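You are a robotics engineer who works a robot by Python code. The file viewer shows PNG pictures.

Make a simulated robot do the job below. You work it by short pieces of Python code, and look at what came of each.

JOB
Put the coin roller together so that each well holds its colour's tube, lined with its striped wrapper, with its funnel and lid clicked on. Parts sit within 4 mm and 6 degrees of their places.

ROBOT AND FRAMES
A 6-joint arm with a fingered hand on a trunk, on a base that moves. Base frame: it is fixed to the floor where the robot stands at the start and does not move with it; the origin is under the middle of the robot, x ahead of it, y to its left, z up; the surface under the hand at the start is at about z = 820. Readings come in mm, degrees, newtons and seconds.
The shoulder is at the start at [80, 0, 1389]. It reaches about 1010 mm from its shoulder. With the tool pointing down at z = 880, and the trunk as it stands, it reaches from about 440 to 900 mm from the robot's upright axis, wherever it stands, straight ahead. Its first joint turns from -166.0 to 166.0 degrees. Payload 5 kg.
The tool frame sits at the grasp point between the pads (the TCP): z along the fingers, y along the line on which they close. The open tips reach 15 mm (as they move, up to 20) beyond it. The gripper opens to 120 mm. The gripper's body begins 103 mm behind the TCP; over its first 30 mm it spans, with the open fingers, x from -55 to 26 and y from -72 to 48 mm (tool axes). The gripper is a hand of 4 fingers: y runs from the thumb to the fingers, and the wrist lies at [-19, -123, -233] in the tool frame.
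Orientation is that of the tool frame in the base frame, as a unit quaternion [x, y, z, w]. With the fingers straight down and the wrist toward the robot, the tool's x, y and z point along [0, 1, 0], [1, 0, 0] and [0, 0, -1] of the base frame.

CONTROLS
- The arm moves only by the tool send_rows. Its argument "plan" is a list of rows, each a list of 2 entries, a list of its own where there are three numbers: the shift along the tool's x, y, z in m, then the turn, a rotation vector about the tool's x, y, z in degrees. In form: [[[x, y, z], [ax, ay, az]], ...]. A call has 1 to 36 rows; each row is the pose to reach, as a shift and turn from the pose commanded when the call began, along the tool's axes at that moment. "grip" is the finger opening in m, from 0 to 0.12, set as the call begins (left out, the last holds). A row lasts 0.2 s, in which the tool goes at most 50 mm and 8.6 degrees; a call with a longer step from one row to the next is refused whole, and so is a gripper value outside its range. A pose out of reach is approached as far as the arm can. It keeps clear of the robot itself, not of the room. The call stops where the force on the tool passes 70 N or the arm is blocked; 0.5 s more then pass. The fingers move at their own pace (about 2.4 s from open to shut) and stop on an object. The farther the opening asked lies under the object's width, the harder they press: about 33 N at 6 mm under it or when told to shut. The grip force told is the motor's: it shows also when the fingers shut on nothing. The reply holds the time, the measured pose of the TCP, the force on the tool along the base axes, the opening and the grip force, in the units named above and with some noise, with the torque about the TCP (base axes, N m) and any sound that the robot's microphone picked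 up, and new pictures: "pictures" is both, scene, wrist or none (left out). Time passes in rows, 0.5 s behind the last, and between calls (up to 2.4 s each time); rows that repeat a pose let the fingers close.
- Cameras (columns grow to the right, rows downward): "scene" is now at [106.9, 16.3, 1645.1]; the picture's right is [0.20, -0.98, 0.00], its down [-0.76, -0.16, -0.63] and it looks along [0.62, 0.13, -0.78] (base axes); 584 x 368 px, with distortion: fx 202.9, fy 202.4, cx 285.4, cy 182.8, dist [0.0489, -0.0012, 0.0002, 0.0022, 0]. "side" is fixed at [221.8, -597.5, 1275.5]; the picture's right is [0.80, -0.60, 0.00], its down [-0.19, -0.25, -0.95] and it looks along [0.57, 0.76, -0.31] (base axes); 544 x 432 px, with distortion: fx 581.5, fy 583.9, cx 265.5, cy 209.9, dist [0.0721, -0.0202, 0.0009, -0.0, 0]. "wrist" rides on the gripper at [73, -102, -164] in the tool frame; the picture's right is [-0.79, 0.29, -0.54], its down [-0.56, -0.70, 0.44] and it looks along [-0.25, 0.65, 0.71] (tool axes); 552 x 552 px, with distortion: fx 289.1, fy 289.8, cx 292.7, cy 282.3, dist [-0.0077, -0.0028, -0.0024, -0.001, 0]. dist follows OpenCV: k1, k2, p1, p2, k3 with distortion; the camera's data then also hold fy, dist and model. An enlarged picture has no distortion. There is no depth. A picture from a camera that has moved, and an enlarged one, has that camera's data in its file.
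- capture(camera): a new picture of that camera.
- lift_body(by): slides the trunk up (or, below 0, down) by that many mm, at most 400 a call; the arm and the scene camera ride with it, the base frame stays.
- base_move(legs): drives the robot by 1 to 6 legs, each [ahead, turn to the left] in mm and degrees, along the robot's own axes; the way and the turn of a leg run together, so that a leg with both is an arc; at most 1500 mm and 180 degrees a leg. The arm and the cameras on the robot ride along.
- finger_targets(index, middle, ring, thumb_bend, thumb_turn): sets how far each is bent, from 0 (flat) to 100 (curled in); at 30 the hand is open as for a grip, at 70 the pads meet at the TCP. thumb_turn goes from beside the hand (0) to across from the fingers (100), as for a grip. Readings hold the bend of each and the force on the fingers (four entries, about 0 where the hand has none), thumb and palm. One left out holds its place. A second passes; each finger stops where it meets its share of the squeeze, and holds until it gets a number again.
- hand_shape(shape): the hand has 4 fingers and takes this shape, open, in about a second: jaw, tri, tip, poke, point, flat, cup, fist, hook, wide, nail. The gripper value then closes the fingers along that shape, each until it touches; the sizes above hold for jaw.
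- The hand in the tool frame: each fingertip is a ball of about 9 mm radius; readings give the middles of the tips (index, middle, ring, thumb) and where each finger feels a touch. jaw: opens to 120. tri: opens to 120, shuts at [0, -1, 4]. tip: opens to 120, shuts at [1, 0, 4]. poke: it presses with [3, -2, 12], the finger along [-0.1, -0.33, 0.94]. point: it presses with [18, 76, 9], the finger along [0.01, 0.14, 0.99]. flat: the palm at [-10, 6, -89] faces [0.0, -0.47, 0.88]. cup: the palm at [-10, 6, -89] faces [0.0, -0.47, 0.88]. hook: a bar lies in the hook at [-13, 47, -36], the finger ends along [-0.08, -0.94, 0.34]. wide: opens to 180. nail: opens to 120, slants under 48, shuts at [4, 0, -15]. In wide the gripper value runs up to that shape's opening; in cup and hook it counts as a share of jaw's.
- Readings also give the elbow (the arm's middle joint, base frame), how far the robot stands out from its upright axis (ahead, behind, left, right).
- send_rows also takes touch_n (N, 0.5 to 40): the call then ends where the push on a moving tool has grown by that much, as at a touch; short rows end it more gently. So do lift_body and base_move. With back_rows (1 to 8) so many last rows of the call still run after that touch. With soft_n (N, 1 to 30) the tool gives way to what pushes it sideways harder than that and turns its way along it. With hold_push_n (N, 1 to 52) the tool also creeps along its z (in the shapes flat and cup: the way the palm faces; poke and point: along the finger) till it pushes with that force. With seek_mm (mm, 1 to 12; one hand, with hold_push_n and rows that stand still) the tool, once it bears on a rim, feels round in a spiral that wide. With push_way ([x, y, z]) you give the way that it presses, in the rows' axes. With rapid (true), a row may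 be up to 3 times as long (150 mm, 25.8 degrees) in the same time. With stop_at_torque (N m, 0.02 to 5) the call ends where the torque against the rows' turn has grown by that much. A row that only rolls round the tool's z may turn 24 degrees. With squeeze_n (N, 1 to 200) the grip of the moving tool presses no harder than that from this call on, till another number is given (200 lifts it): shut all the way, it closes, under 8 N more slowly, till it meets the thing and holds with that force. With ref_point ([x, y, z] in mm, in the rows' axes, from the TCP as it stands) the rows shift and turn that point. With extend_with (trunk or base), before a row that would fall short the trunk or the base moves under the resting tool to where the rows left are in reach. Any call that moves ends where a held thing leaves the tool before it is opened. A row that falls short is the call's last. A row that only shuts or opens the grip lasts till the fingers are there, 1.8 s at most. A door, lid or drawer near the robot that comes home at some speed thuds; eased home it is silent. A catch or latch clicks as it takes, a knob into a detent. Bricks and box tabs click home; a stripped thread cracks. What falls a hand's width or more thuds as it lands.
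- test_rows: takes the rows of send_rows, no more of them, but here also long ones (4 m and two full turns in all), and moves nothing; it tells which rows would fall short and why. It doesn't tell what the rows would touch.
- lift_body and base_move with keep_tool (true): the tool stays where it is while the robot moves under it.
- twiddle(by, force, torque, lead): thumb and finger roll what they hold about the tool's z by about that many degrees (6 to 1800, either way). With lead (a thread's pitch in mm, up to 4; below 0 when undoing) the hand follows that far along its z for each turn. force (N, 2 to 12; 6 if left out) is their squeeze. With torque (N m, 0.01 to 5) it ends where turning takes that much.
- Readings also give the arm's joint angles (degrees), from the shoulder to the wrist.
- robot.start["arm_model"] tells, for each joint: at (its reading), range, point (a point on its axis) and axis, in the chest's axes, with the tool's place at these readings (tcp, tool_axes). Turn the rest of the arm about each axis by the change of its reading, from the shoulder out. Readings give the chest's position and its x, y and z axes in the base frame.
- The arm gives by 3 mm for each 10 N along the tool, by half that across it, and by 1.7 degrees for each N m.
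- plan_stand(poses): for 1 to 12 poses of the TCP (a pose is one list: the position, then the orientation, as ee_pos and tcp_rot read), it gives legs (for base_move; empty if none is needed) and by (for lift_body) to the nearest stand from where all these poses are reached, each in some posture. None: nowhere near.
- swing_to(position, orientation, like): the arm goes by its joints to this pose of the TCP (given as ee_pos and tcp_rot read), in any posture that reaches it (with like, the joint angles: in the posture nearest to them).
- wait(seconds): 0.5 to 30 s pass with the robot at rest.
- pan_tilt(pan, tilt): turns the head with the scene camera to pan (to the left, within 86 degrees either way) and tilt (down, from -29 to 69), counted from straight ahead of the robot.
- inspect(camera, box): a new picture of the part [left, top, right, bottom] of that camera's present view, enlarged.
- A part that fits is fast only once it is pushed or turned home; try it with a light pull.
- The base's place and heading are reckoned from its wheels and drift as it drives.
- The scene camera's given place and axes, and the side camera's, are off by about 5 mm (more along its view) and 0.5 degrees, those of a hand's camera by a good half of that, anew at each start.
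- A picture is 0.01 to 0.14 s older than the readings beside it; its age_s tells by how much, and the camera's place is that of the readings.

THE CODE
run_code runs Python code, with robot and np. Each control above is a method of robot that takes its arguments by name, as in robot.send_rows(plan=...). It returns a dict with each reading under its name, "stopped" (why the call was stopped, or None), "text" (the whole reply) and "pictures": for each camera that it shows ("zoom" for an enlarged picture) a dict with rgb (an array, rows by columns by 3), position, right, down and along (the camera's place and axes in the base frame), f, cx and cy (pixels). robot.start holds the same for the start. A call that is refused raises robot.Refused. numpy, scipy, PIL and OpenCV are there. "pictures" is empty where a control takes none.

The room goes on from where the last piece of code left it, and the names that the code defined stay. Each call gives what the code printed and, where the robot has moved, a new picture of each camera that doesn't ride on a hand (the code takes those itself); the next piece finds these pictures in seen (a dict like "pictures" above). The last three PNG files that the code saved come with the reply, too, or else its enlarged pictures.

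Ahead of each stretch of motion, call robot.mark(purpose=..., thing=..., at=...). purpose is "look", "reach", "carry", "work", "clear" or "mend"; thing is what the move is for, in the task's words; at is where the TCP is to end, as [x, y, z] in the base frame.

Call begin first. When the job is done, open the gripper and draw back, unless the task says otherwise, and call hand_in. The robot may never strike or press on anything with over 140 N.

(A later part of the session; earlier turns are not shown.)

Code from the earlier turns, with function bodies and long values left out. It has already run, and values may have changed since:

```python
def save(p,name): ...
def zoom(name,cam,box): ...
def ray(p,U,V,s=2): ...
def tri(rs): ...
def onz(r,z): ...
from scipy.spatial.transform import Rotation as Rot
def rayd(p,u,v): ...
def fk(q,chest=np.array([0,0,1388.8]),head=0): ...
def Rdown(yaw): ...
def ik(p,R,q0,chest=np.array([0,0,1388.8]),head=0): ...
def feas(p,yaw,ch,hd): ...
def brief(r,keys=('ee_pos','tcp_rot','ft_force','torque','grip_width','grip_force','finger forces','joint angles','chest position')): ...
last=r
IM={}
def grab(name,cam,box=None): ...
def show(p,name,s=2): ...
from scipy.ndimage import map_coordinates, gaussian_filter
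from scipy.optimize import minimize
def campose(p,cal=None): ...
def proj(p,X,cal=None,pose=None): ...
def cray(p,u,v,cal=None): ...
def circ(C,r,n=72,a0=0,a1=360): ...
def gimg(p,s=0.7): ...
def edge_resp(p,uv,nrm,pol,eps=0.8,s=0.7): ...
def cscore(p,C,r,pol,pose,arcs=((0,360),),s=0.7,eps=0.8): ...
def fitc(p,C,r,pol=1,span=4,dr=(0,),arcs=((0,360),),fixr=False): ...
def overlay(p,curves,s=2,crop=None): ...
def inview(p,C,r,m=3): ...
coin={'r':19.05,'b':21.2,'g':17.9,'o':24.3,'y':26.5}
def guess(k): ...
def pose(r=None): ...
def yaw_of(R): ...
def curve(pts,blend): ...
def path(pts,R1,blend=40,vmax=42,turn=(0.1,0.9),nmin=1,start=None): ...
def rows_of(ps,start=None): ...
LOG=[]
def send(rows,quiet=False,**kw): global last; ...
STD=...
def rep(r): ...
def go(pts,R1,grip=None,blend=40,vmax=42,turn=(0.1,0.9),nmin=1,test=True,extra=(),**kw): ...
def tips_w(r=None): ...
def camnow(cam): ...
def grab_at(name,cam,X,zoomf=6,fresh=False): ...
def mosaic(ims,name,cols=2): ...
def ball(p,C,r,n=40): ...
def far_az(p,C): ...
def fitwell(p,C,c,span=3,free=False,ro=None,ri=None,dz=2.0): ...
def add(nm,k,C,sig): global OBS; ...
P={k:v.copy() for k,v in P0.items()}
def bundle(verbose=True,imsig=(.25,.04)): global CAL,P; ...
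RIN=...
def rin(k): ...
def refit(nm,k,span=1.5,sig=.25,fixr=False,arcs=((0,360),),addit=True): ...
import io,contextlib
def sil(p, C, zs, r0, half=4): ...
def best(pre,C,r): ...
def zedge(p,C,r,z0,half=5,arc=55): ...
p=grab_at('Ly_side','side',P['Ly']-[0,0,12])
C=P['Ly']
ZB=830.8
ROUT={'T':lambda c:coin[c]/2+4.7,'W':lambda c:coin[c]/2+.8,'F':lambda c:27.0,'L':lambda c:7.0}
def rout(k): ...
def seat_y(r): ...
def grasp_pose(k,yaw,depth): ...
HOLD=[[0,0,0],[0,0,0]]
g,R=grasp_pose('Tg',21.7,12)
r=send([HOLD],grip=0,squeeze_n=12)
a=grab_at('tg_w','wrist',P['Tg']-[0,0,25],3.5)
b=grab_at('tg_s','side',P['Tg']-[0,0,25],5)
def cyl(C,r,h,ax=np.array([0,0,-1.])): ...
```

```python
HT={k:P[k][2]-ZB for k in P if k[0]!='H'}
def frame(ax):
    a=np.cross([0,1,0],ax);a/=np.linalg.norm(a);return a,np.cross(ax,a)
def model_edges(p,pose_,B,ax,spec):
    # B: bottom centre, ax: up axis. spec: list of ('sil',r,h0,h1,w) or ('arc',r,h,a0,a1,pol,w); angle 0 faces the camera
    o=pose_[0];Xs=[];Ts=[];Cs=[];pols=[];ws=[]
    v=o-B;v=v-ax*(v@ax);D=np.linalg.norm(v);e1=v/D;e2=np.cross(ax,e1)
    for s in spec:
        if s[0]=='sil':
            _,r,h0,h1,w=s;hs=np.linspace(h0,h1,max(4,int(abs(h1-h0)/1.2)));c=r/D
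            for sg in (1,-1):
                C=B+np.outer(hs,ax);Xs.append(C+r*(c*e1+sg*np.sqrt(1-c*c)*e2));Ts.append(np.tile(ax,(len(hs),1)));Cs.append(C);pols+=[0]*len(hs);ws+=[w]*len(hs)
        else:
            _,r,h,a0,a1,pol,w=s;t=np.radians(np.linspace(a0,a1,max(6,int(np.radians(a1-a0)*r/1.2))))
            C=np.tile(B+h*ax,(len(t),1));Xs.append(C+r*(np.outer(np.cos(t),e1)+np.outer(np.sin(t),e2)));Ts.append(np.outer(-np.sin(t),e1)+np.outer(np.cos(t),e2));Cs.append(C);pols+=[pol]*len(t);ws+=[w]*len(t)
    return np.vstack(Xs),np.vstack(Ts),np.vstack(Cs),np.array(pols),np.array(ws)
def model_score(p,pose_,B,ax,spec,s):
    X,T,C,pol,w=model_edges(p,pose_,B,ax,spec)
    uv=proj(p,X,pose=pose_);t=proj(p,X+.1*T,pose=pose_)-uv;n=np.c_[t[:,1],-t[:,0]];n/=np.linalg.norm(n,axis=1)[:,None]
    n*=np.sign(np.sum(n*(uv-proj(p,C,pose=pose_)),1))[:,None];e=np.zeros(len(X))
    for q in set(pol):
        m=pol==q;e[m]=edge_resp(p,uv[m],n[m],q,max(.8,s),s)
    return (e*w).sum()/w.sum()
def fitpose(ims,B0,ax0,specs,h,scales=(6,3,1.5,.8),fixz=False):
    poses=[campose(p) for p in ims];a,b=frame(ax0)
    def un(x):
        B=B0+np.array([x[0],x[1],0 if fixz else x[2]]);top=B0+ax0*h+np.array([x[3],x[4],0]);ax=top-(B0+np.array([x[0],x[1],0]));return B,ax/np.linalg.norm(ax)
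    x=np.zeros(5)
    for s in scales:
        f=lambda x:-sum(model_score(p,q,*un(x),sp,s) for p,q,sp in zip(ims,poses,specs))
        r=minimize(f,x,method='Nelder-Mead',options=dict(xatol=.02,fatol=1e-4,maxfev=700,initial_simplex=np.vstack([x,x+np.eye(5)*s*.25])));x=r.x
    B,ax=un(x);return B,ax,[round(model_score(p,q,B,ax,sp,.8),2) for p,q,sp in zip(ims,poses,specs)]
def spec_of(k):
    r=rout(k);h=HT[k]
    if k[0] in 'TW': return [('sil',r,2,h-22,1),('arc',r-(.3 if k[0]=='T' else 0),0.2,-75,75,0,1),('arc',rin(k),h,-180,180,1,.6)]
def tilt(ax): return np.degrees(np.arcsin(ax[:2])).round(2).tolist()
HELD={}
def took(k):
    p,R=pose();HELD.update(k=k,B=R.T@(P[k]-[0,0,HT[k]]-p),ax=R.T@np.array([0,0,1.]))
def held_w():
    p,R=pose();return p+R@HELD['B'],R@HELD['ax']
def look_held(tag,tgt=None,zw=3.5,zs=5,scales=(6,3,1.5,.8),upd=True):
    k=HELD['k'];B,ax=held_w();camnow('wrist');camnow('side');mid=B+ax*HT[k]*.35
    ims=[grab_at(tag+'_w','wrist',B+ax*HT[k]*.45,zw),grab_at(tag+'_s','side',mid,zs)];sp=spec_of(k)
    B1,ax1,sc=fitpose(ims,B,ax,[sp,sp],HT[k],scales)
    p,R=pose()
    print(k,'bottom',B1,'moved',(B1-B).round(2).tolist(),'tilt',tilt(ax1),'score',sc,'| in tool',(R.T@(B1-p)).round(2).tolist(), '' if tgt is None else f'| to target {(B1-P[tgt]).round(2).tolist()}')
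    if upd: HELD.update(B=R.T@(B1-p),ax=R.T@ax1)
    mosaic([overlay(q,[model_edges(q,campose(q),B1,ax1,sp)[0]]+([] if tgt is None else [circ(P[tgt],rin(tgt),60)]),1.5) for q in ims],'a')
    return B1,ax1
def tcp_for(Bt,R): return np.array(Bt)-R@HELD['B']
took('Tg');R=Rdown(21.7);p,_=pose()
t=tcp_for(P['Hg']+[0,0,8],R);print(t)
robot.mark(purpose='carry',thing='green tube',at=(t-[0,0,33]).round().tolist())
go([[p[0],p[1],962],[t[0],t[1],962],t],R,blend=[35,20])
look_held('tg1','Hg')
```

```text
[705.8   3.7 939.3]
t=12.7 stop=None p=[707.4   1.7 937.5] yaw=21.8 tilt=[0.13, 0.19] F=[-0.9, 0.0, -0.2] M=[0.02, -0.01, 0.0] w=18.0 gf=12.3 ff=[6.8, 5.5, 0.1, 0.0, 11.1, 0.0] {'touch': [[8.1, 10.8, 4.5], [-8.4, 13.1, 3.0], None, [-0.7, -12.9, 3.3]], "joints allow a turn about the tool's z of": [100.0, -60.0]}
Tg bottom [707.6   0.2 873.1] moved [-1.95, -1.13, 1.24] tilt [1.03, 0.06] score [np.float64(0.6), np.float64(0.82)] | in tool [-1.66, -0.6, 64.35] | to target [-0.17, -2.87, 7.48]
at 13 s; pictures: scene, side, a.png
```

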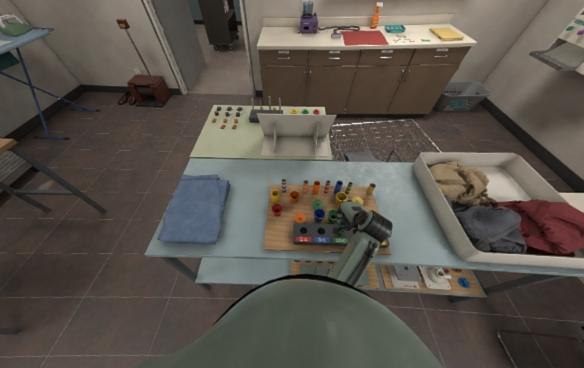

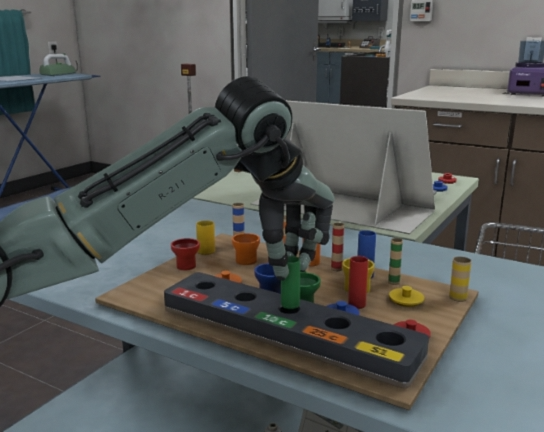

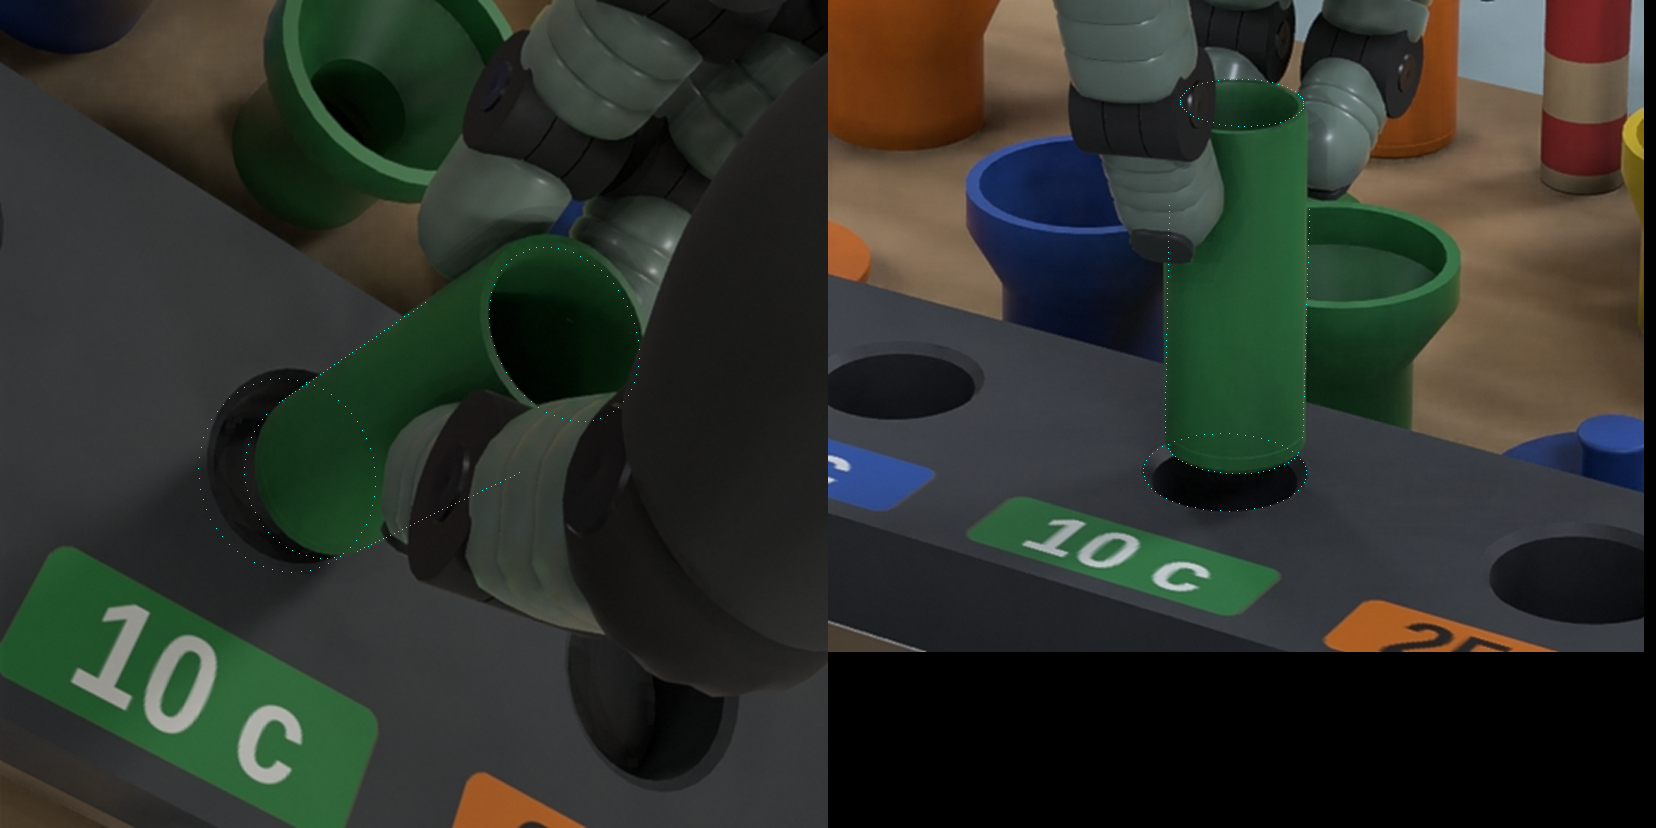

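```python
for k in ['Ho','Hy','Hb']:
    grab_at('tg1_'+k,'wrist',P[k],5)
refit('tg1_Ho','Ho',2,.35);refit('tg1_Hy','Hy',2,.35);refit('tg1_Hb','Hb',2,.35)
az=far_az(IM['tg1_w'],P['Hg'])
C,r,s=fitc(IM['tg1_w'],P['Hg'],rin('Hg'),1,span=2,arcs=((az+90,az+270),),fixr=True);print(C-P['Hg'],s);add('tg1_w','Hg',C,.35)
bundle()
for k in ['Hr','Hb','Hg','Ho','Hy','Tg','Wy','Wb']: print(k,P[k])
def register(p,C,r,pol,arcs,span=2):
    # shift this picture's camera so that the known circle falls on its edge
    C1,_,s=fitc(p,C,r,pol,span=span,arcs=arcs,fixr=True);o,R=campose(p);d=(C-o)/np.linalg.norm(C-o)
    e=C-C1;e-=d*(e@d);q=dict(p);q['position']=np.array(p['position'])+e
    return q,e,s
CH={'r':[1,-.5,-.5],'g':[-.7,1,-.3],'b':[-.7,-.3,1],'o':[1,-.1,-.9],'y':[.6,.4,-1]}
_er=edge_resp
def edge_resp(p,uv,nrm,pol,eps=0.8,s=0.7):
    if not isinstance(pol,str): return _er(p,uv,nrm,pol,eps,s)
    if pol in('0','1','-1'): return _er(p,uv,nrm,int(pol),eps,s)
    G=gimg(p,s);a=uv+eps*nrm;b=uv-eps*nrm;w=np.array(CH[pol]);w=w/np.linalg.norm(w)
    d=np.array([map_coordinates(g,[b[:,1],b[:,0]],order=1,mode='nearest')-map_coordinates(g,[a[:,1],a[:,0]],order=1,mode='nearest') for g in G])
    v=np.maximum(w@d,0)*1.3
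    return np.sqrt(v+.05)-np.sqrt(.05)
def model_edges(p,pose_,B,ax,spec):
    o=pose_[0];Xs=[];Ts=[];Cs=[];pols=[];ws=[]
    v=o-B;v=v-ax*(v@ax);D=np.linalg.norm(v);e1=v/D;e2=np.cross(ax,e1)
    for s in spec:
        if s[0]=='sil':
            _,r,h0,h1,pol,w=s;hs=np.linspace(h0,h1,max(4,int(abs(h1-h0)/1.2)));c=r/D
            for sg in (1,-1):
                C=B+np.outer(hs,ax);Xs.append(C+r*(c*e1+sg*np.sqrt(1-c*c)*e2));Ts.append(np.tile(ax,(len(hs),1)));Cs.append(C);pols+=[str(pol)]*len(hs);ws+=[w]*len(hs)
        else:
            _,r,h,a0,a1,pol,w=s;t=np.radians(np.linspace(a0,a1,max(6,int(np.radians(a1-a0)*r/1.2))))
            C=np.tile(B+h*ax,(len(t),1));Xs.append(C+r*(np.outer(np.cos(t),e1)+np.outer(np.sin(t),e2)));Ts.append(np.outer(-np.sin(t),e1)+np.outer(np.cos(t),e2));Cs.append(C);pols+=[str(pol)]*len(t);ws+=[w]*len(t)
    return np.vstack(Xs),np.vstack(Ts),np.vstack(Cs),np.array(pols),np.array(ws)
def spec_of(k,cam):
    r=rout(k);h=HT[k];c=k[1]
    if k[0]=='T': return [('sil',r,2,h-22,c,1),('arc',r,0.8 if cam=='wrist' else .5,-80,80,c,1.5),('arc',rin(k),h,-180,180,1,.6)]
    if k[0]=='W': return [('sil',r,1,h-18,0,1),('arc',r,0,-80,80,0,1.5),('arc',rin(k),h,-180,180,1,.6)]
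def look_held(tag,tgt=None,zw=3.5,zs=5,scales=(6,3,1.5,.8),upd=True,new=True,reg=None):
    k=HELD['k'];B,ax=held_w()
    if new:
        camnow('wrist');camnow('side')
        grab_at(tag+'_w','wrist',B+ax*HT[k]*.4,zw);grab_at(tag+'_s','side',B+ax*HT[k]*.35,zs)
    ims=[IM[tag+'_w'],IM[tag+'_s']];sp=[spec_of(k,'wrist'),spec_of(k,'side')];cs=[]
    if tgt is not None:
        C,r,pol,half=reg if reg is not None else (P[tgt],rin(tgt),1,90)
        for i in (0,1):
            az=far_az(ims[i],C)+180;ims[i],e,s=register(ims[i],C,r,pol,((az-half,az+half),));print(' reg',ims[i]['cam'],e.round(2).tolist(),round(s,2),end='')
        cs=[circ(C,r,60)];print()
    B1,ax1,sc=fitpose(ims,B,ax,sp,HT[k],scales)
    p,R=pose()
    print(k,'bottom',B1,'moved',(B1-B).round(2).tolist(),'tilt',tilt(ax1),'score',np.array(sc).tolist(),'| in tool',(R.T@(B1-p)).round(2).tolist(), '' if tgt is None else f'| to target {(B1-P[tgt]).round(2).tolist()}')
    if upd: HELD.update(B=R.T@(B1-p),ax=R.T@ax1)
    mosaic([overlay(q,[model_edges(q,campose(q),B1,ax1,s_)[0]]+cs,1.5) for q,s_ in zip(ims,sp)],'a')
    return B1,ax1
look_held('tg1','Hg',new=False)
```

```text
tg1_Ho Ho [2.53, -0.46] dr 0.0 s 0.72
tg1_Hy Hy [2.92, -0.73] dr 0.0 s 1.27
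tg1_Hb Hb [2.5, -0.04] dr 0.0 s 0.86
[2.  0.2 0. ] 1.0781215592096927
scene [-1.28, -1.91, -3.16, -0.39, -0.17, 0.0]
side [3.12, -1.57, -10.21, -0.18, -0.33, 0.17]
wrist [1.47, 1.99, -1.7, -0.11, -0.21, -0.23]
cost 22.930379887601717 sd Hg [0.49, 0.48, 0.51]
  res d1_14 Lr [0.16, 0.49]
  res w0_a Fr [-0.76, 0.31]
  res w0_c Fb [-0.46, 0.34]
  res w0_c Hr [-0.65, 0.66]
  res w0_c Hg [-0.2, 0.92]
  res tg1_Hy Hy [-0.5, 0.31]
  res d2_tips tip [0.22, -0.86]
  res w1_tips tip [-0.55, 0.63]
Hr [650.9 148.1 865.6]
Hb [680.2  75.2 865.6]
Hg [709.5   2.4 865.6]
Ho [738.9 -70.6 865.7]
Hy [ 768.2 -143.5  865.7]
Tg [609.  272.3 903.6]
Wy [1002.7  -84.1  898.9]
Wb [836.6 326.9 920.7]
 reg wrist [0.08, -0.35, 0.08] 1.05 reg side [0.0, 0.05, 0.08] 1.49
Tg bottom [709.1  -0.8 873.5] moved [1.5, -0.9, 0.39] tilt [0.01, 0.18] score [0.51, 0.58] | in tool [-3.05, 0.46, 63.97] | to target [-0.44, -3.12, 7.91]
at 13 s; pictures: a.png
```

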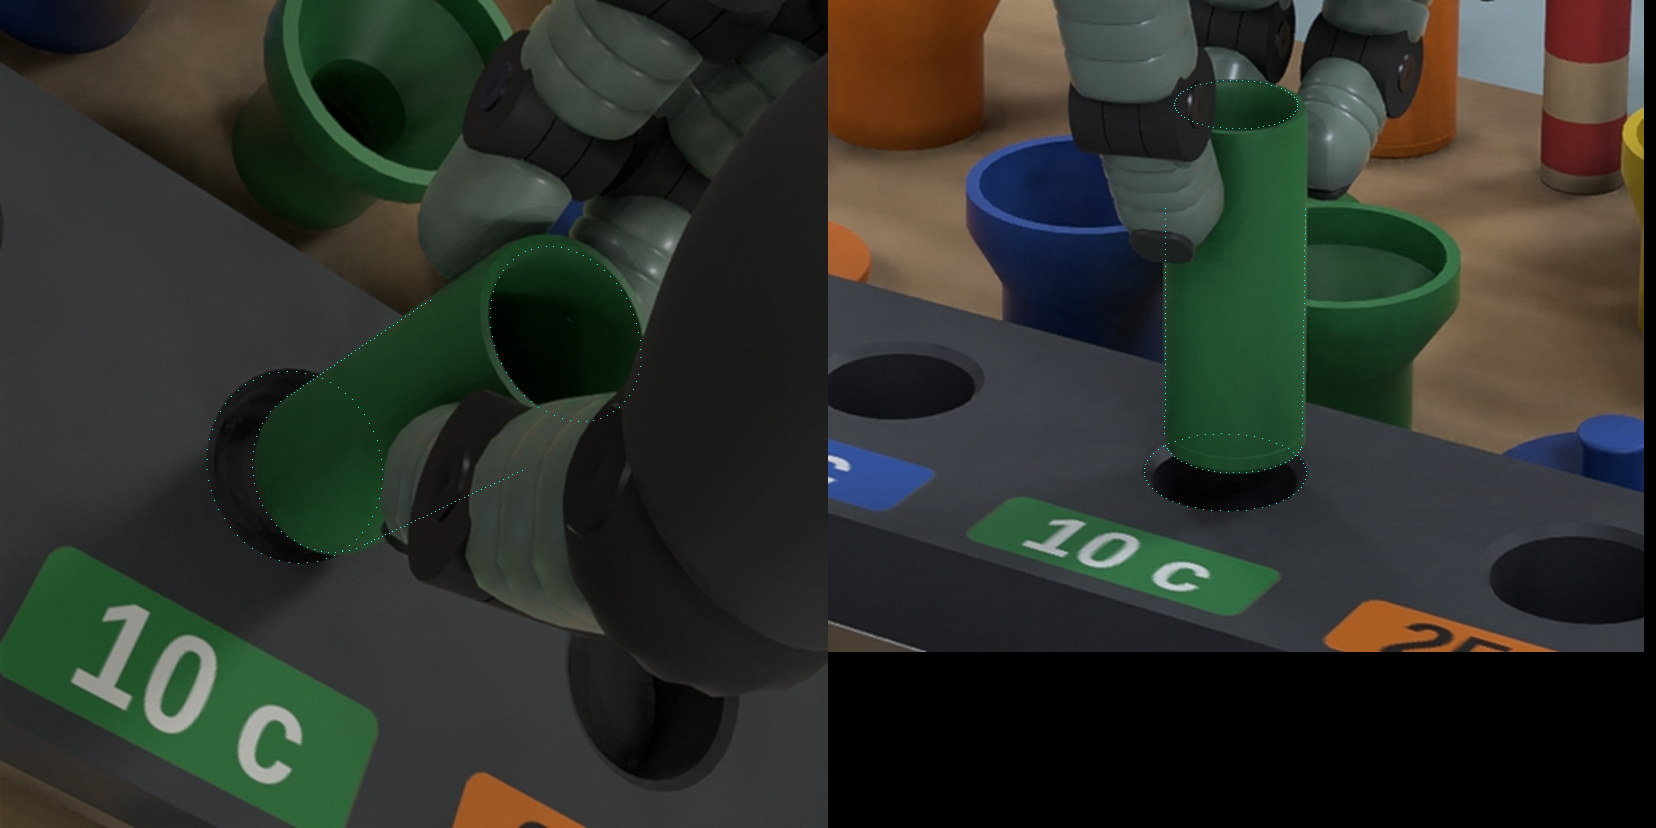

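```python
def descend(dxy,steps,dR=None,**kw):
    # steps: list of drops (mm); the side shift and the turn are done over the first rows
    p0,R0=pose();ps=[];z=0;n=kw.pop('nlat',2);B=held_w()[0] if HELD else p0
    for i,s in enumerate(steps):
        z+=s;f=min(1,(i+1)/n);Q=np.eye(3) if dR is None else Rot.from_rotvec(np.array(dR)*f).as_matrix()
        ps.append((B+Q@(p0-B)+[dxy[0]*f,dxy[1]*f,-z],Q@R0))
    return send(rows_of(ps),**kw)
r=descend([0.4,3.1],[1,1.5,2,3,4,5,5,5,3,2,1.5,1.5,1.5,1.5,1.5,1.5],touch_n=4)
print(held_w())
look_held('tg2',None,upd=False)
```

```text
t=16.1 stop=stopped in row 14: the force on the tool changed by as much as was asked; the commanded pose now lies on the row's line, as far along as the tool got p=[705.6   4.7 905.4] yaw=21.6 tilt=[0.06, 0.09] F=[-0.4, 0.0, 1.4] M=[-0.01, 0.01, 0.0] w=18.2 gf=12.1 ff=[7.2, 6.1, 0.0, 0.0, 11.6, 0.0] {'touch': [[7.7, 11.2, 5.3], [-8.2, 12.6, 4.8], None, [0.6, -13.4, 2.9]], "joints allow a turn about the tool's z of": [110.0, -70.0], 'stopped in row 14': "the force on the tool changed by as much as was asked; the commanded pose now lies on the row's line, as far along as the tool got"}
(array([707.2,   2.1, 841.4]), array([0., 0., 1.]))
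Tg bottom [710.2   4.9 840. ] moved [2.97, 2.77, -1.46] tilt [0.58, -0.38] score [0.28, 0.41] | in tool [-1.57, 4.24, 65.43]
at 16 s; pictures: scene, side, a.png
```

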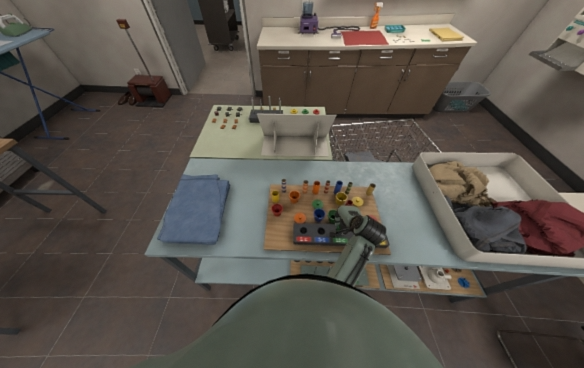

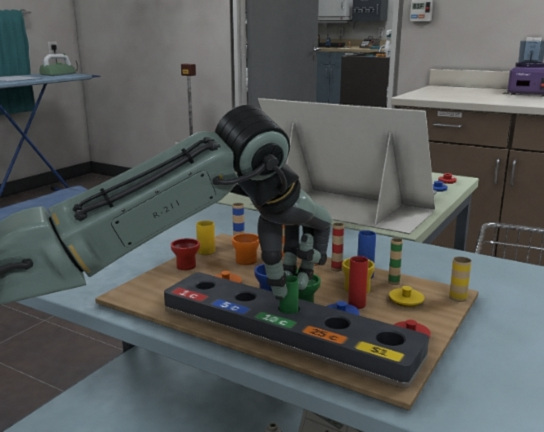

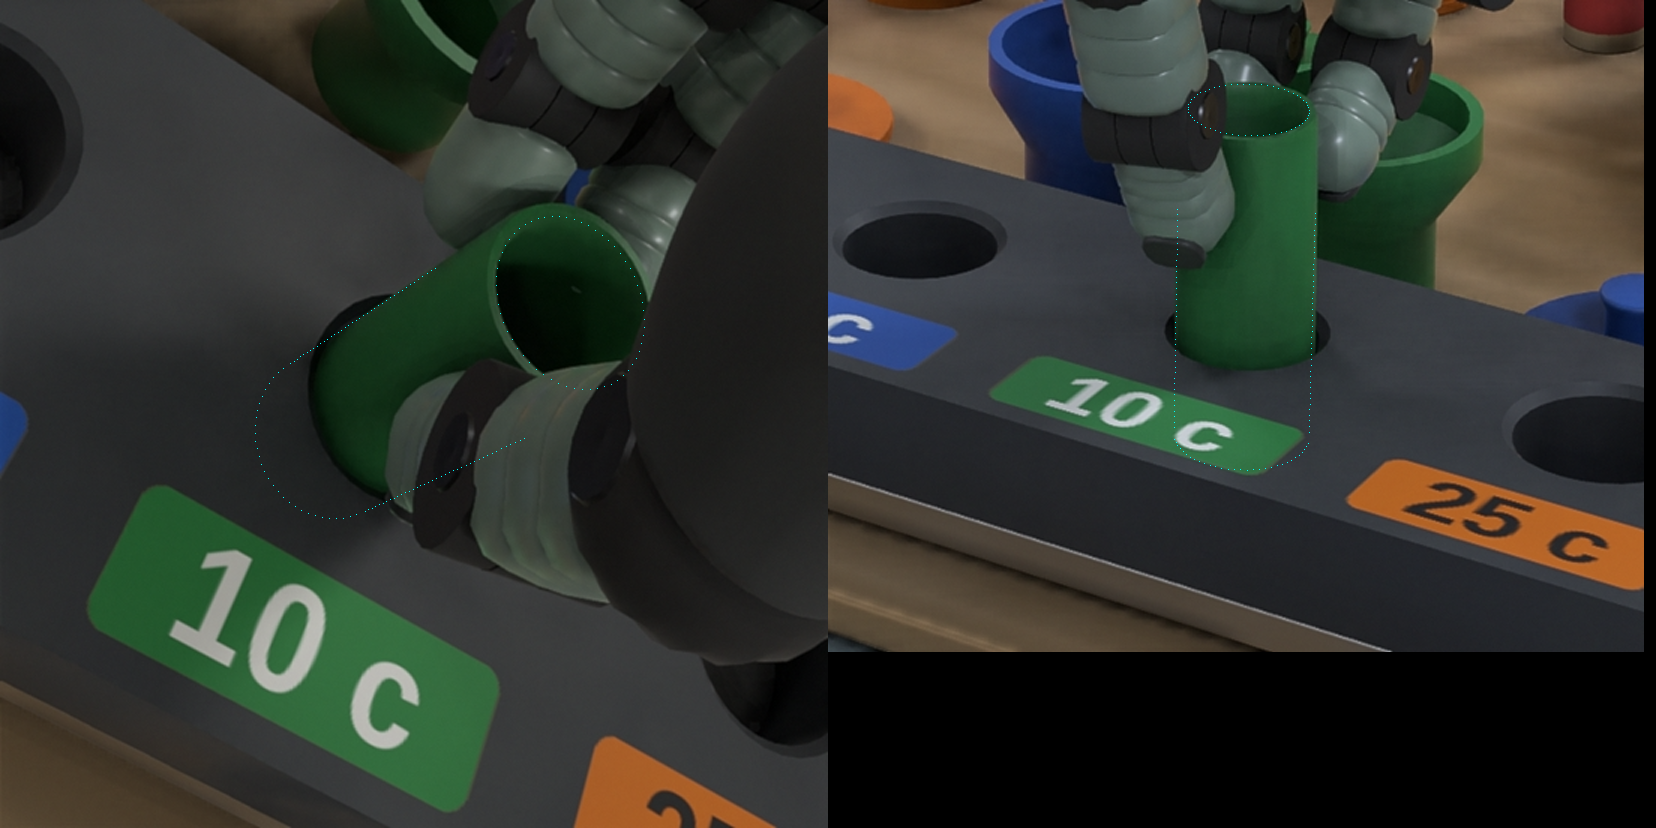

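```python
ims=[]
for k in ['Hb','Ho']:
    p=dict(grab_at('tg2_'+k,'wrist',P[k]-[0,0,10],6))
    C,r,s=fitwell(p,P[k],k[1],2);print(k,C-P[k])
    az=far_az(p,C);zs=np.arange(832,850,.25)
    sc=[cscore(p,np.array([C[0],C[1],z]),coin[k[1]]/2+5.3,0,campose(p),((az-45,az+45),),2.,2.) for z in zs];print('floor',zs[np.argmax(sc)])
    q=dict(p);q['rgb']=np.clip(p['rgb'].astype(float)*4,0,255).astype(np.uint8)
    ims.append(overlay(q,[circ(C,rin(k),50),circ([C[0],C[1],840.7],coin[k[1]]/2+5.3,50)],1.5))
mosaic(ims,'a')
p=IM['tg2_s'];C,r,s=fitc(p,[*P['Hg'][:2],914],rin('Tg'),1,2,fixr=True);print(C,C-P['Hg'])
```

```text
Hb [1.5 1.9 0. ]
floor 841.0
Ho [1.1 0.9 0. ]
floor 841.25
[709.2   2.5 914. ] [-0.3  0.2 48.4]
at 16 s; pictures: a.png
```

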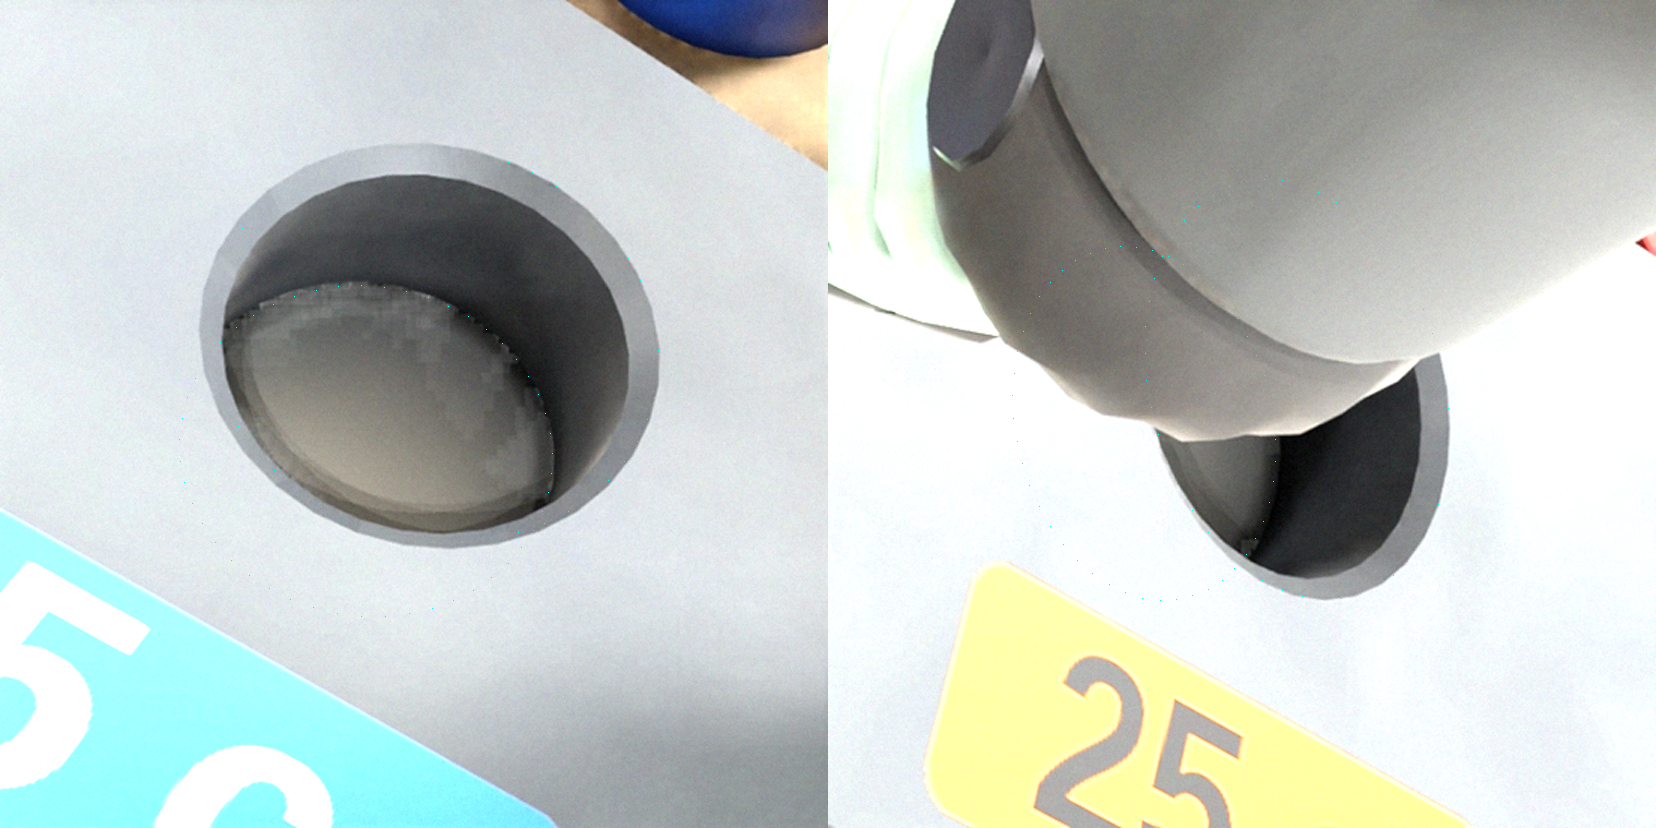

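```python
np.set_printoptions(precision=2)
for i in range(3):
    p=camnow('wrist');print(p['position'],p['along'].tolist(),p['right'].tolist())
for n in ['w1_Tg','tg_w','tg1_w','tg1_Hb','tg2_w','tg2_Hb']:
    p=IM[n];R=Rot.from_quat(p['rot']).as_matrix();Rc=np.array([p['right'],p['down'],p['along']]).T
    print(n,p['position'],p['ee'],R.T@(p['position']-p['ee']),Rot.from_matrix(R.T@Rc).as_rotvec(degrees=True))
for n in ['tg_w','tg1_w','tg2_w']:
    p=IM[n];R=Rot.from_quat(p['rot']).as_matrix()
    C0=p['ee']+R@np.array([-1,1,-8.3])
    az=far_az(p,C0);C,r,s=fitc(p,C0,rin('Tg'),1,3,fixr=True);print(n,'top rim in tool',R.T@(C-p['ee']),s)
for r in LOG: print(r['joint angles'],r['ee_pos'],r['chest position'])
```

```text
[ 586.    36.1 1070.8] [0.7005, 0.0089, -0.7136] [0.5579, -0.6304, 0.5397]
[ 586.    36.1 1070.8] [0.7005, 0.0089, -0.7136] [0.5579, -0.6304, 0.5397]
[ 586.    36.1 1070.8] [0.7005, 0.0089, -0.7136] [0.5579, -0.6304, 0.5397]
w1_Tg [ 490.8  298.5 1126.5] [612.3 267.8 961.5] [  72.91 -102.21 -164.83] [-34.66  48.   140.66]
tg_w [ 485.5  305.3 1061.1] [607.4 273.6 896.4] [  73.98 -102.21 -164.53] [-34.91  48.17 140.52]
tg1_w [ 585.    30.9 1102.6] [707.4   1.7 937.5] [  72.87 -102.3  -165.28] [-34.78  48.1  140.64]
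tg1_Hb [ 585.    30.9 1102.6] [707.4   1.7 937.5] [  72.87 -102.3  -165.28] [-34.78  48.1  140.64]
tg2_w [ 586.    36.1 1070.8] [705.6   4.7 905.4] [  73.41  -99.36 -165.48] [-34.69  48.18 140.66]
tg2_Hb [ 586.    36.1 1070.8] [705.6   4.7 905.4] [  73.41  -99.36 -165.48] [-34.69  48.18 140.66]
tg_w top rim in tool [-1.59  2.32 -8.3 ] 0.9756342761932876
tg1_w top rim in tool [-2.46  1.34 -8.3 ] 0.7024055764197429
tg2_w top rim in tool [-1.93  4.69 -8.29] 0.7385215141503895
[-19.7, -2.2, 0.0, 126.5, -6.1, -87.9, 8.3] [612.3, 267.8, 961.5] [152.0, 16.6, 1444.1]
[-21.1, -6.1, 0.0, 118.6, -7.2, -76.4, 11.0] [607.0, 273.4, 896.4] [151.8, 16.6, 1444.1]
[-21.1, -6.0, 0.0, 118.6, -7.2, -76.4, 11.0] [607.4, 273.6, 896.4] [152.1, 16.7, 1444.0]
[26.5, 3.8, 0.0, 115.0, 21.0, -87.6, -31.1] [707.4, 1.7, 937.5] [152.1, 16.7, 1444.1]
[26.0, 2.2, 0.0, 111.2, 20.8, -82.3, -32.5] [705.6, 4.7, 905.4] [151.8, 16.6, 1444.0]
at 16 s; pictures: none, as the robot has not moved
```

```python
np.set_printoptions(precision=1)
smp=[(IM[n]['position'],np.array([IM[n]['right'],IM[n]['down'],IM[n]['along']]).T,IM[n]['ee'],Rot.from_quat(IM[n]['rot']).as_matrix()) for n in ['w0','w1_Tg','tg1_w','tg_w']]
w_=robot.start['pictures']['wrist'];smp.append((w_['position'],np.array([w_['right'],w_['down'],w_['along']]).T,np.array(robot.start['ee_pos']),Rot.from_quat(robot.start['tcp_rot']).as_matrix()))
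RTC=Rot.from_matrix([R.T@Rc for c,Rc,e,R in smp]).mean().as_matrix()
PTC=np.median([RTC@Rc.T@(c-e) for c,Rc,e,R in smp],axis=0);print(PTC,[(RTC@Rc.T@(c-e)).round(1).tolist() for c,Rc,e,R in smp])
NOW={}
def refresh():
    p=camnow('wrist');Rc=Rot.from_matrix(np.array([p['right'],p['down'],p['along']]).T).as_matrix();R=Rc@RTC.T
    NOW['p']=np.array(p['position'])-R@PTC;NOW['R']=R
def pose(r=None):
    if r is None: return NOW['p'].copy(),NOW['R'].copy()
    return np.array(r['ee_pos'],float),Rot.from_quat(r['tcp_rot']).as_matrix()
def tips_w():
    p,R=pose();return p+np.array(last['fingertips'])@R.T
refresh();print(NOW['p'],yaw_of(NOW['R']),tilt(NOW['R'][:,2]))
CMD={'R':Rot.from_matrix([NOW['R'],Rot.from_quat(LOG[-2]['tcp_rot']).as_matrix(),Rot.from_quat(LOG[-1]['tcp_rot']).as_matrix()]).mean().as_matrix()}
def cstart(): return NOW['p'].copy(),CMD['R'].copy()
def send(rows,quiet=False,**kw):
    global last
    r=robot.send_rows(plan=rows,**kw);last=r;LOG.append(r);refresh()
    Rc=CMD['R']@Rot.from_rotvec(rows[-1][1],degrees=True).as_matrix()
    e=Rot.from_matrix(Rc.T@NOW['R']).as_rotvec()
    CMD['R']=Rc@Rot.from_rotvec(e*(1 if np.degrees(np.linalg.norm(e))>1.5 else .15)).as_matrix()
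    if not quiet: rep(r)
    return r
def rep(r):
    p,R=pose()
    print(f"t={r['clock']} stop={(r['stopped'] or '')[:60]} p={p} (read {r['ee_pos']}) yaw={yaw_of(R):.1f} tilt={tilt(R[:,2])} F={r['ft_force']} w={r['grip_width']} ff={r['finger forces']}",{k:v for k,v in r.items() if k not in STD and not k.startswith(('joints allow','stopped in','touch'))})
def go(pts,R1,grip=None,blend=40,vmax=42,turn=(0.1,0.9),nmin=1,test=True,hold=0,**kw):
    st=cstart();rows=[HOLD]*hold+rows_of(path(pts,R1,blend,vmax,turn,nmin,start=st),st)
    if test:
        t=robot.test_rows(plan=rows)['text']
        if test=='only': print(len(rows),t); return
        if not t.startswith('every row is in reach'): raise RuntimeError(t)
    if grip is not None: kw['grip']=grip/1000
    return send(rows,**kw)
def descend(dxy,steps,dR=None,**kw):
    p0,R0=cstart();ps=[];z=0;n=kw.pop('nlat',2);B=held_w()[0] if HELD else p0
    for i,s in enumerate(steps):
        z+=s;f=min(1,(i+1)/n);Q=np.eye(3) if dR is None else Rot.from_rotvec(np.array(dR)*f).as_matrix()
        ps.append((B+Q@(p0-B)+[dxy[0]*f,dxy[1]*f,-z],Q@R0))
    return send(rows_of(ps,(p0,R0)),**kw)
SEAT=lambda k:np.array([-1.3,seat_y(rout(k)),0])
def grasp_pose(k,yaw,depth):
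    R=Rdown(yaw);return P[k]-R@SEAT(k)+[0,0,4.3-depth],R
def look_pick(k):
    camnow('side');a=grab_at('pk'+k+'_w','wrist',P[k],4.5);b=grab_at('pk'+k+'_s','side',P[k],6)
    C,r,s=fitc(a,P[k],rin(k),0 if k[0]=='L' else 1,span=5,fixr=True)
    p,R=pose();e=C-(p+R@SEAT(k));e[2]=0
    print(k,'seen at',C,'vs map',(C-P[k])[:2],'score',round(s,2),'hand should shift',e[:2],'tip depth',(P[k][2]-tips_w()[[0,1,3],2]))
    mosaic([overlay(a,[circ(C,rin(k),50)],1.2),overlay(b,[circ(P[k],rin(k),40)]+[ball(b,t,9) for t in tips_w()],1.2)],'a')
    return C,e
PLACED={'Tg':np.array([*P['Hg'][:2],840.7+HT['Tg']])}
HELD.clear()
g,R=grasp_pose('Wg',21.7,7.5);p,_=pose();print(g)
robot.mark(purpose='reach',thing='green wrapper',at=g.round().tolist())
go([[p[0],p[1],965],[g[0],g[1],965],g],R,grip=38,blend=[30,30],hold=2)
C,e=look_pick('Wg')
```

```text
[  73.2 -102.3 -164.5] [[75.1, -102.9, -164.5], [73.2, -102.4, -164.5], [72.9, -102.3, -165.2], [73.8, -101.9, -164.8], [72.0, -102.3, -164.1]]
[708.2   6.3 906.3] 21.5735689746964 [0.07, 0.24]
[958.8  19.2 907.5]
t=20.2 stop= p=[957.1  19.8 907.1] (read [958.4, 20.9, 906.8]) yaw=21.6 tilt=[0.06, 0.11] F=[1.0, 0.2, -0.3] w=37.7 ff=[0.1, 0.1, 0.0, 0.0, 0.1, 0.0] {}
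Wg seen at [959.1  18.3 910.7] vs map [-2.1 -0.4] score 1.04 hand should shift [-0.4 -1. ] tip depth [8.6 8.7 7.1]
at 20 s; pictures: scene, side, a.png
```

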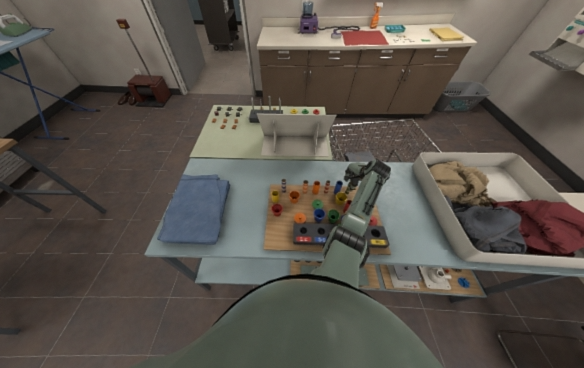

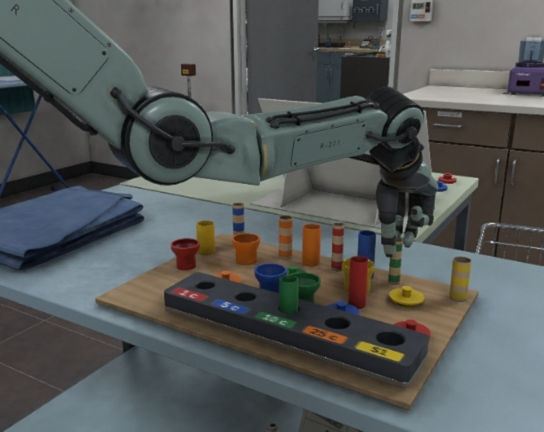

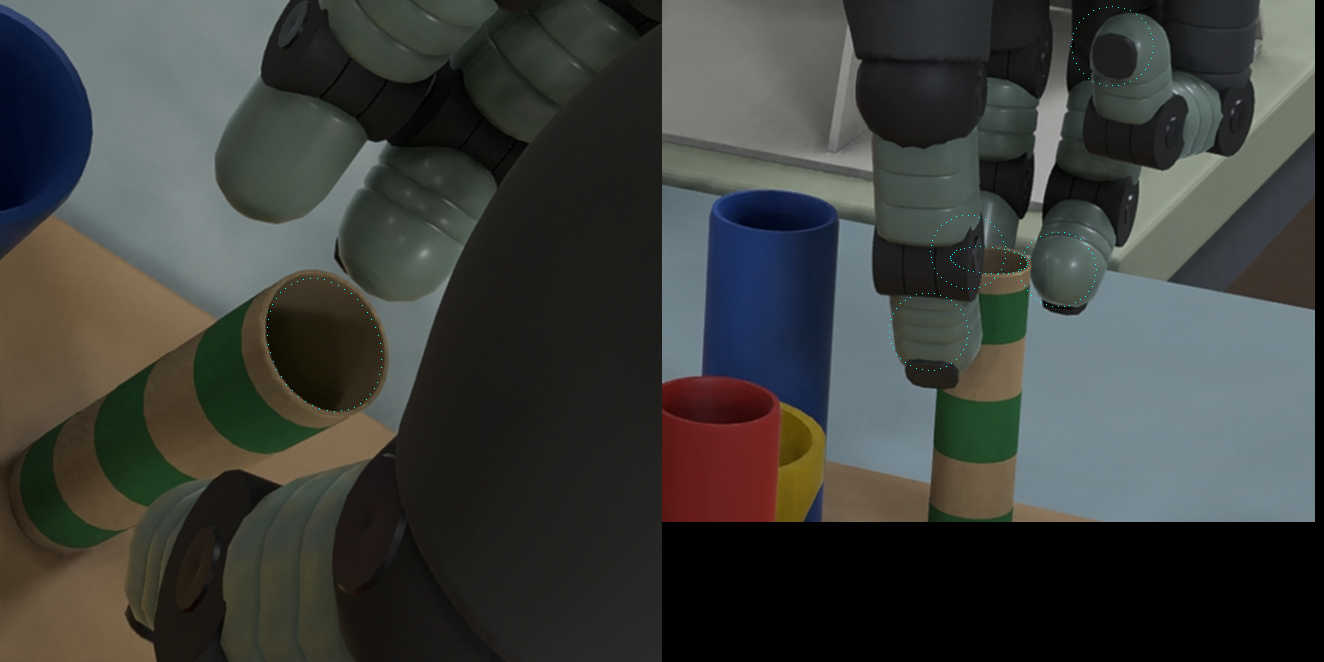

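```python
def close_on(k,C,e,sq):
    st=cstart()
    rows=[HOLD] if np.linalg.norm(e)<1.3 else rows_of([(st[0]+e,st[1])]*2,st)
    r=send(rows,grip=0,squeeze_n=sq)
    if last['grip_force']<sq*.7: r=send([HOLD],grip=0)
    p,R=pose();HELD.update(k=k,B=SEAT(k)*[1,1,0]+[0,0,p[2]-(P[k][2]-HT[k])],ax=np.array([0,0,-1.]))
    print(' tips',last['fingertips'],'touch',last.get('touch'))
close_on('Wg',C,e,6)
assert min(last['finger forces'][i] for i in (0,1,4))>.8
R=Rdown(21.7);p,_=pose();P['tg']=PLACED['Tg'].copy()
t=tcp_for(P['tg']+[0,0,7],R);print(t)
robot.mark(purpose='carry',thing='green wrapper',at=(t-[0,0,70]).round().tolist())
go([[p[0],p[1],t[2]+20],[t[0],t[1],t[2]+20],t],R,blend=[25,18])
look_held('wg1','tg',reg=(P['tg'],rin('Tg'),1,100))
```

```text
t=21.8 stop= p=[957.   19.8 907.3] (read [958.3, 20.9, 906.9]) yaw=21.6 tilt=[0.14, 0.1] F=[1.1, 0.3, 1.0] w=12.0 ff=[2.1, 1.9, 0.0, 0.0, 3.7, 0.0] {'mean force': [-0.02, 0.05, 0.2]}
 tips [[12.4, 12.0, 4.7], [-12.2, 15.6, 4.6], [-33.7, -8.0, -70.1], [0.2, -17.1, 2.8]] touch [[6.4, 6.9, 4.7], [-7.6, 10.1, 4.5], None, [-2.7, -8.9, 4.2]]
[707.1   2.8 997.4]
t=24.6 stop= p=[707.7   1.5 995.6] (read [706.6, 3.4, 996.7]) yaw=22.1 tilt=[0.21, -0.06] F=[-0.3, -0.4, 0.1] w=12.0 ff=[2.8, 3.1, 0.0, 0.1, 4.9, 0.1] {}
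 reg wrist [0.55, -0.92, 0.38] 1.57 reg side [0.31, -0.42, -0.28] 1.66
Wg bottom [708.4  -2.  921.9] moved [-2.01, -3.02, 3.09] tilt [1.59, 0.7] score [1.16, 1.14] | in tool [-3.35, -0.87, 73.76] | to target [-1.11, -4.34, 8.29]
at 25 s; pictures: scene, side, a.png
```

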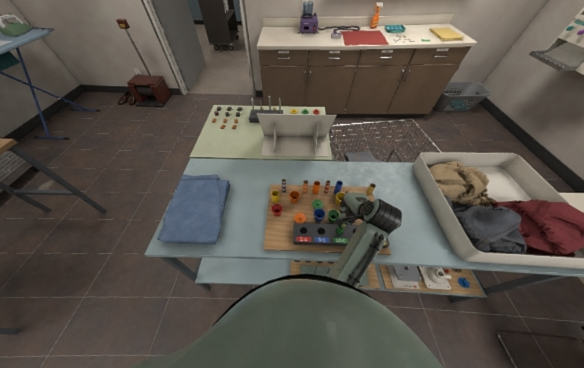

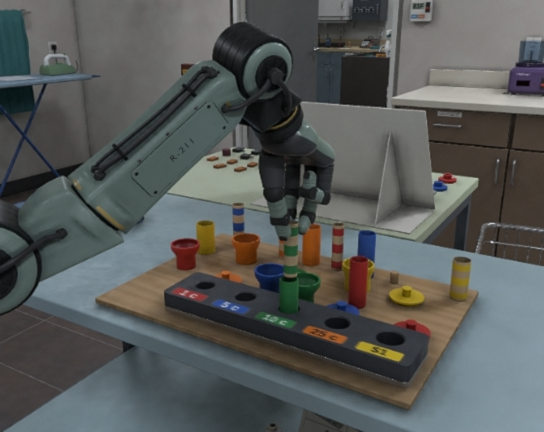

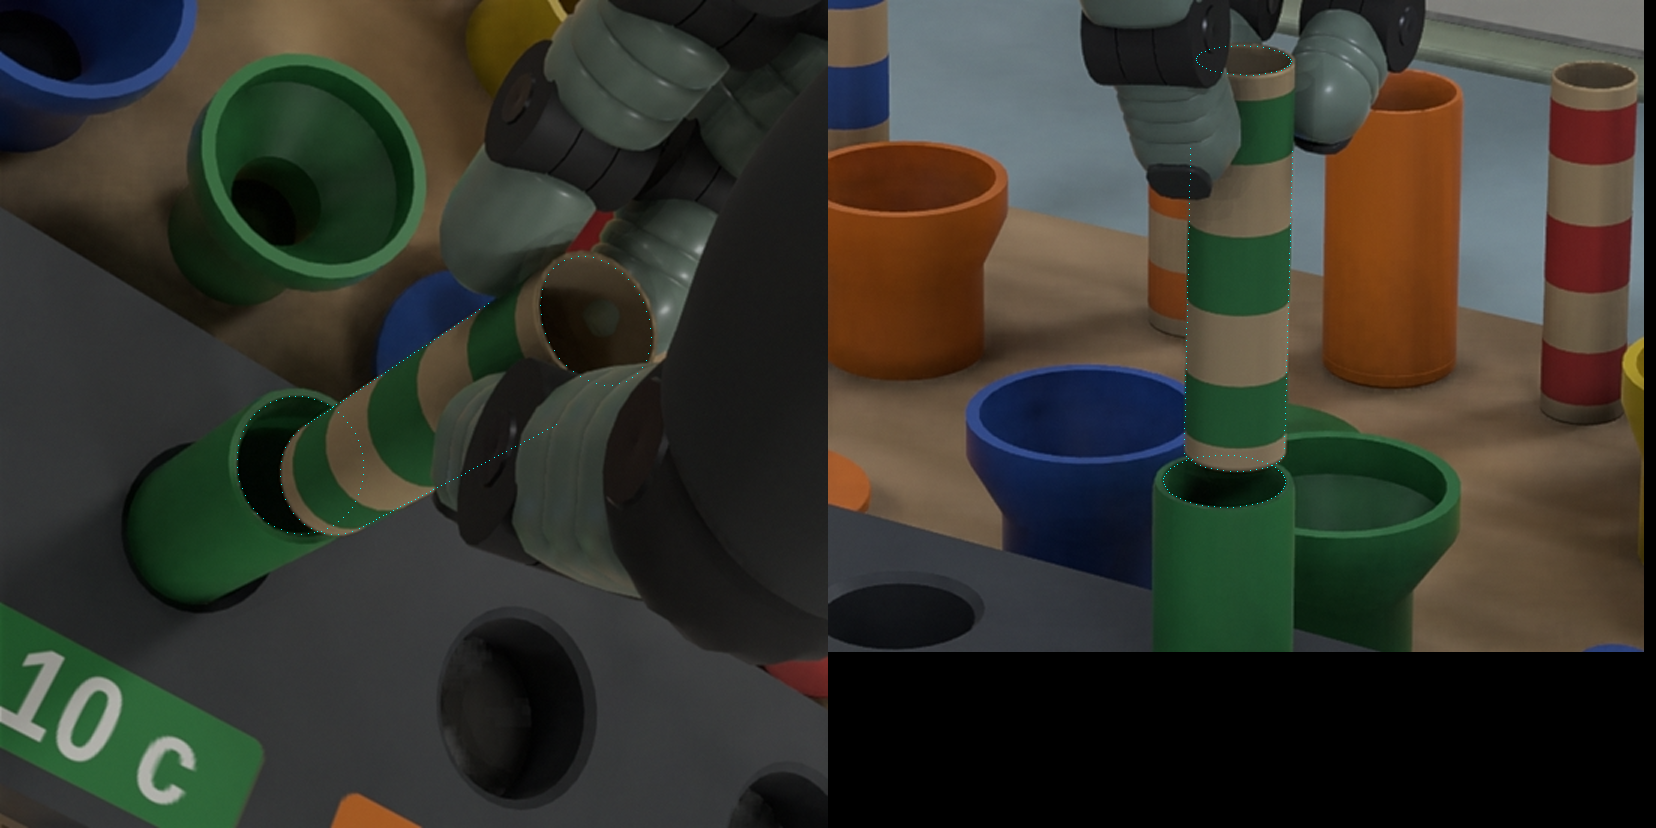

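```python
def upright(ax,frac=1.): return np.cross(ax,[0,0,1.])*frac
B,ax=held_w();d=(P['tg']-B)[:2]
r=descend(d,[.5,1,2,3,4,5,5,5,5,5,5,5,5,5,4,3,2,1.5],dR=upright(ax),nlat=3,touch_n=3)
camnow('side');a=grab_at('x_w','wrist',P['tg'],4);b=grab_at('x_s','side',P['tg'],6)
mosaic([overlay(a,[],1.2),overlay(b,[],1.2)],'a');print(held_w())
```

```text
t=28.6 stop= p=[706.1   4.3 930.2] (read [707.1, 3.8, 930.4]) yaw=21.9 tilt=[1.67, 0.52] F=[-0.8, 0.1, -0.1] w=9.6 ff=[2.7, 3.3, 0.0, 0.0, 4.7, 0.0] {}
(array([708.7,   1.6, 856.5]), array([0., 0., 1.]))
at 29 s; pictures: scene, side, a.png
```

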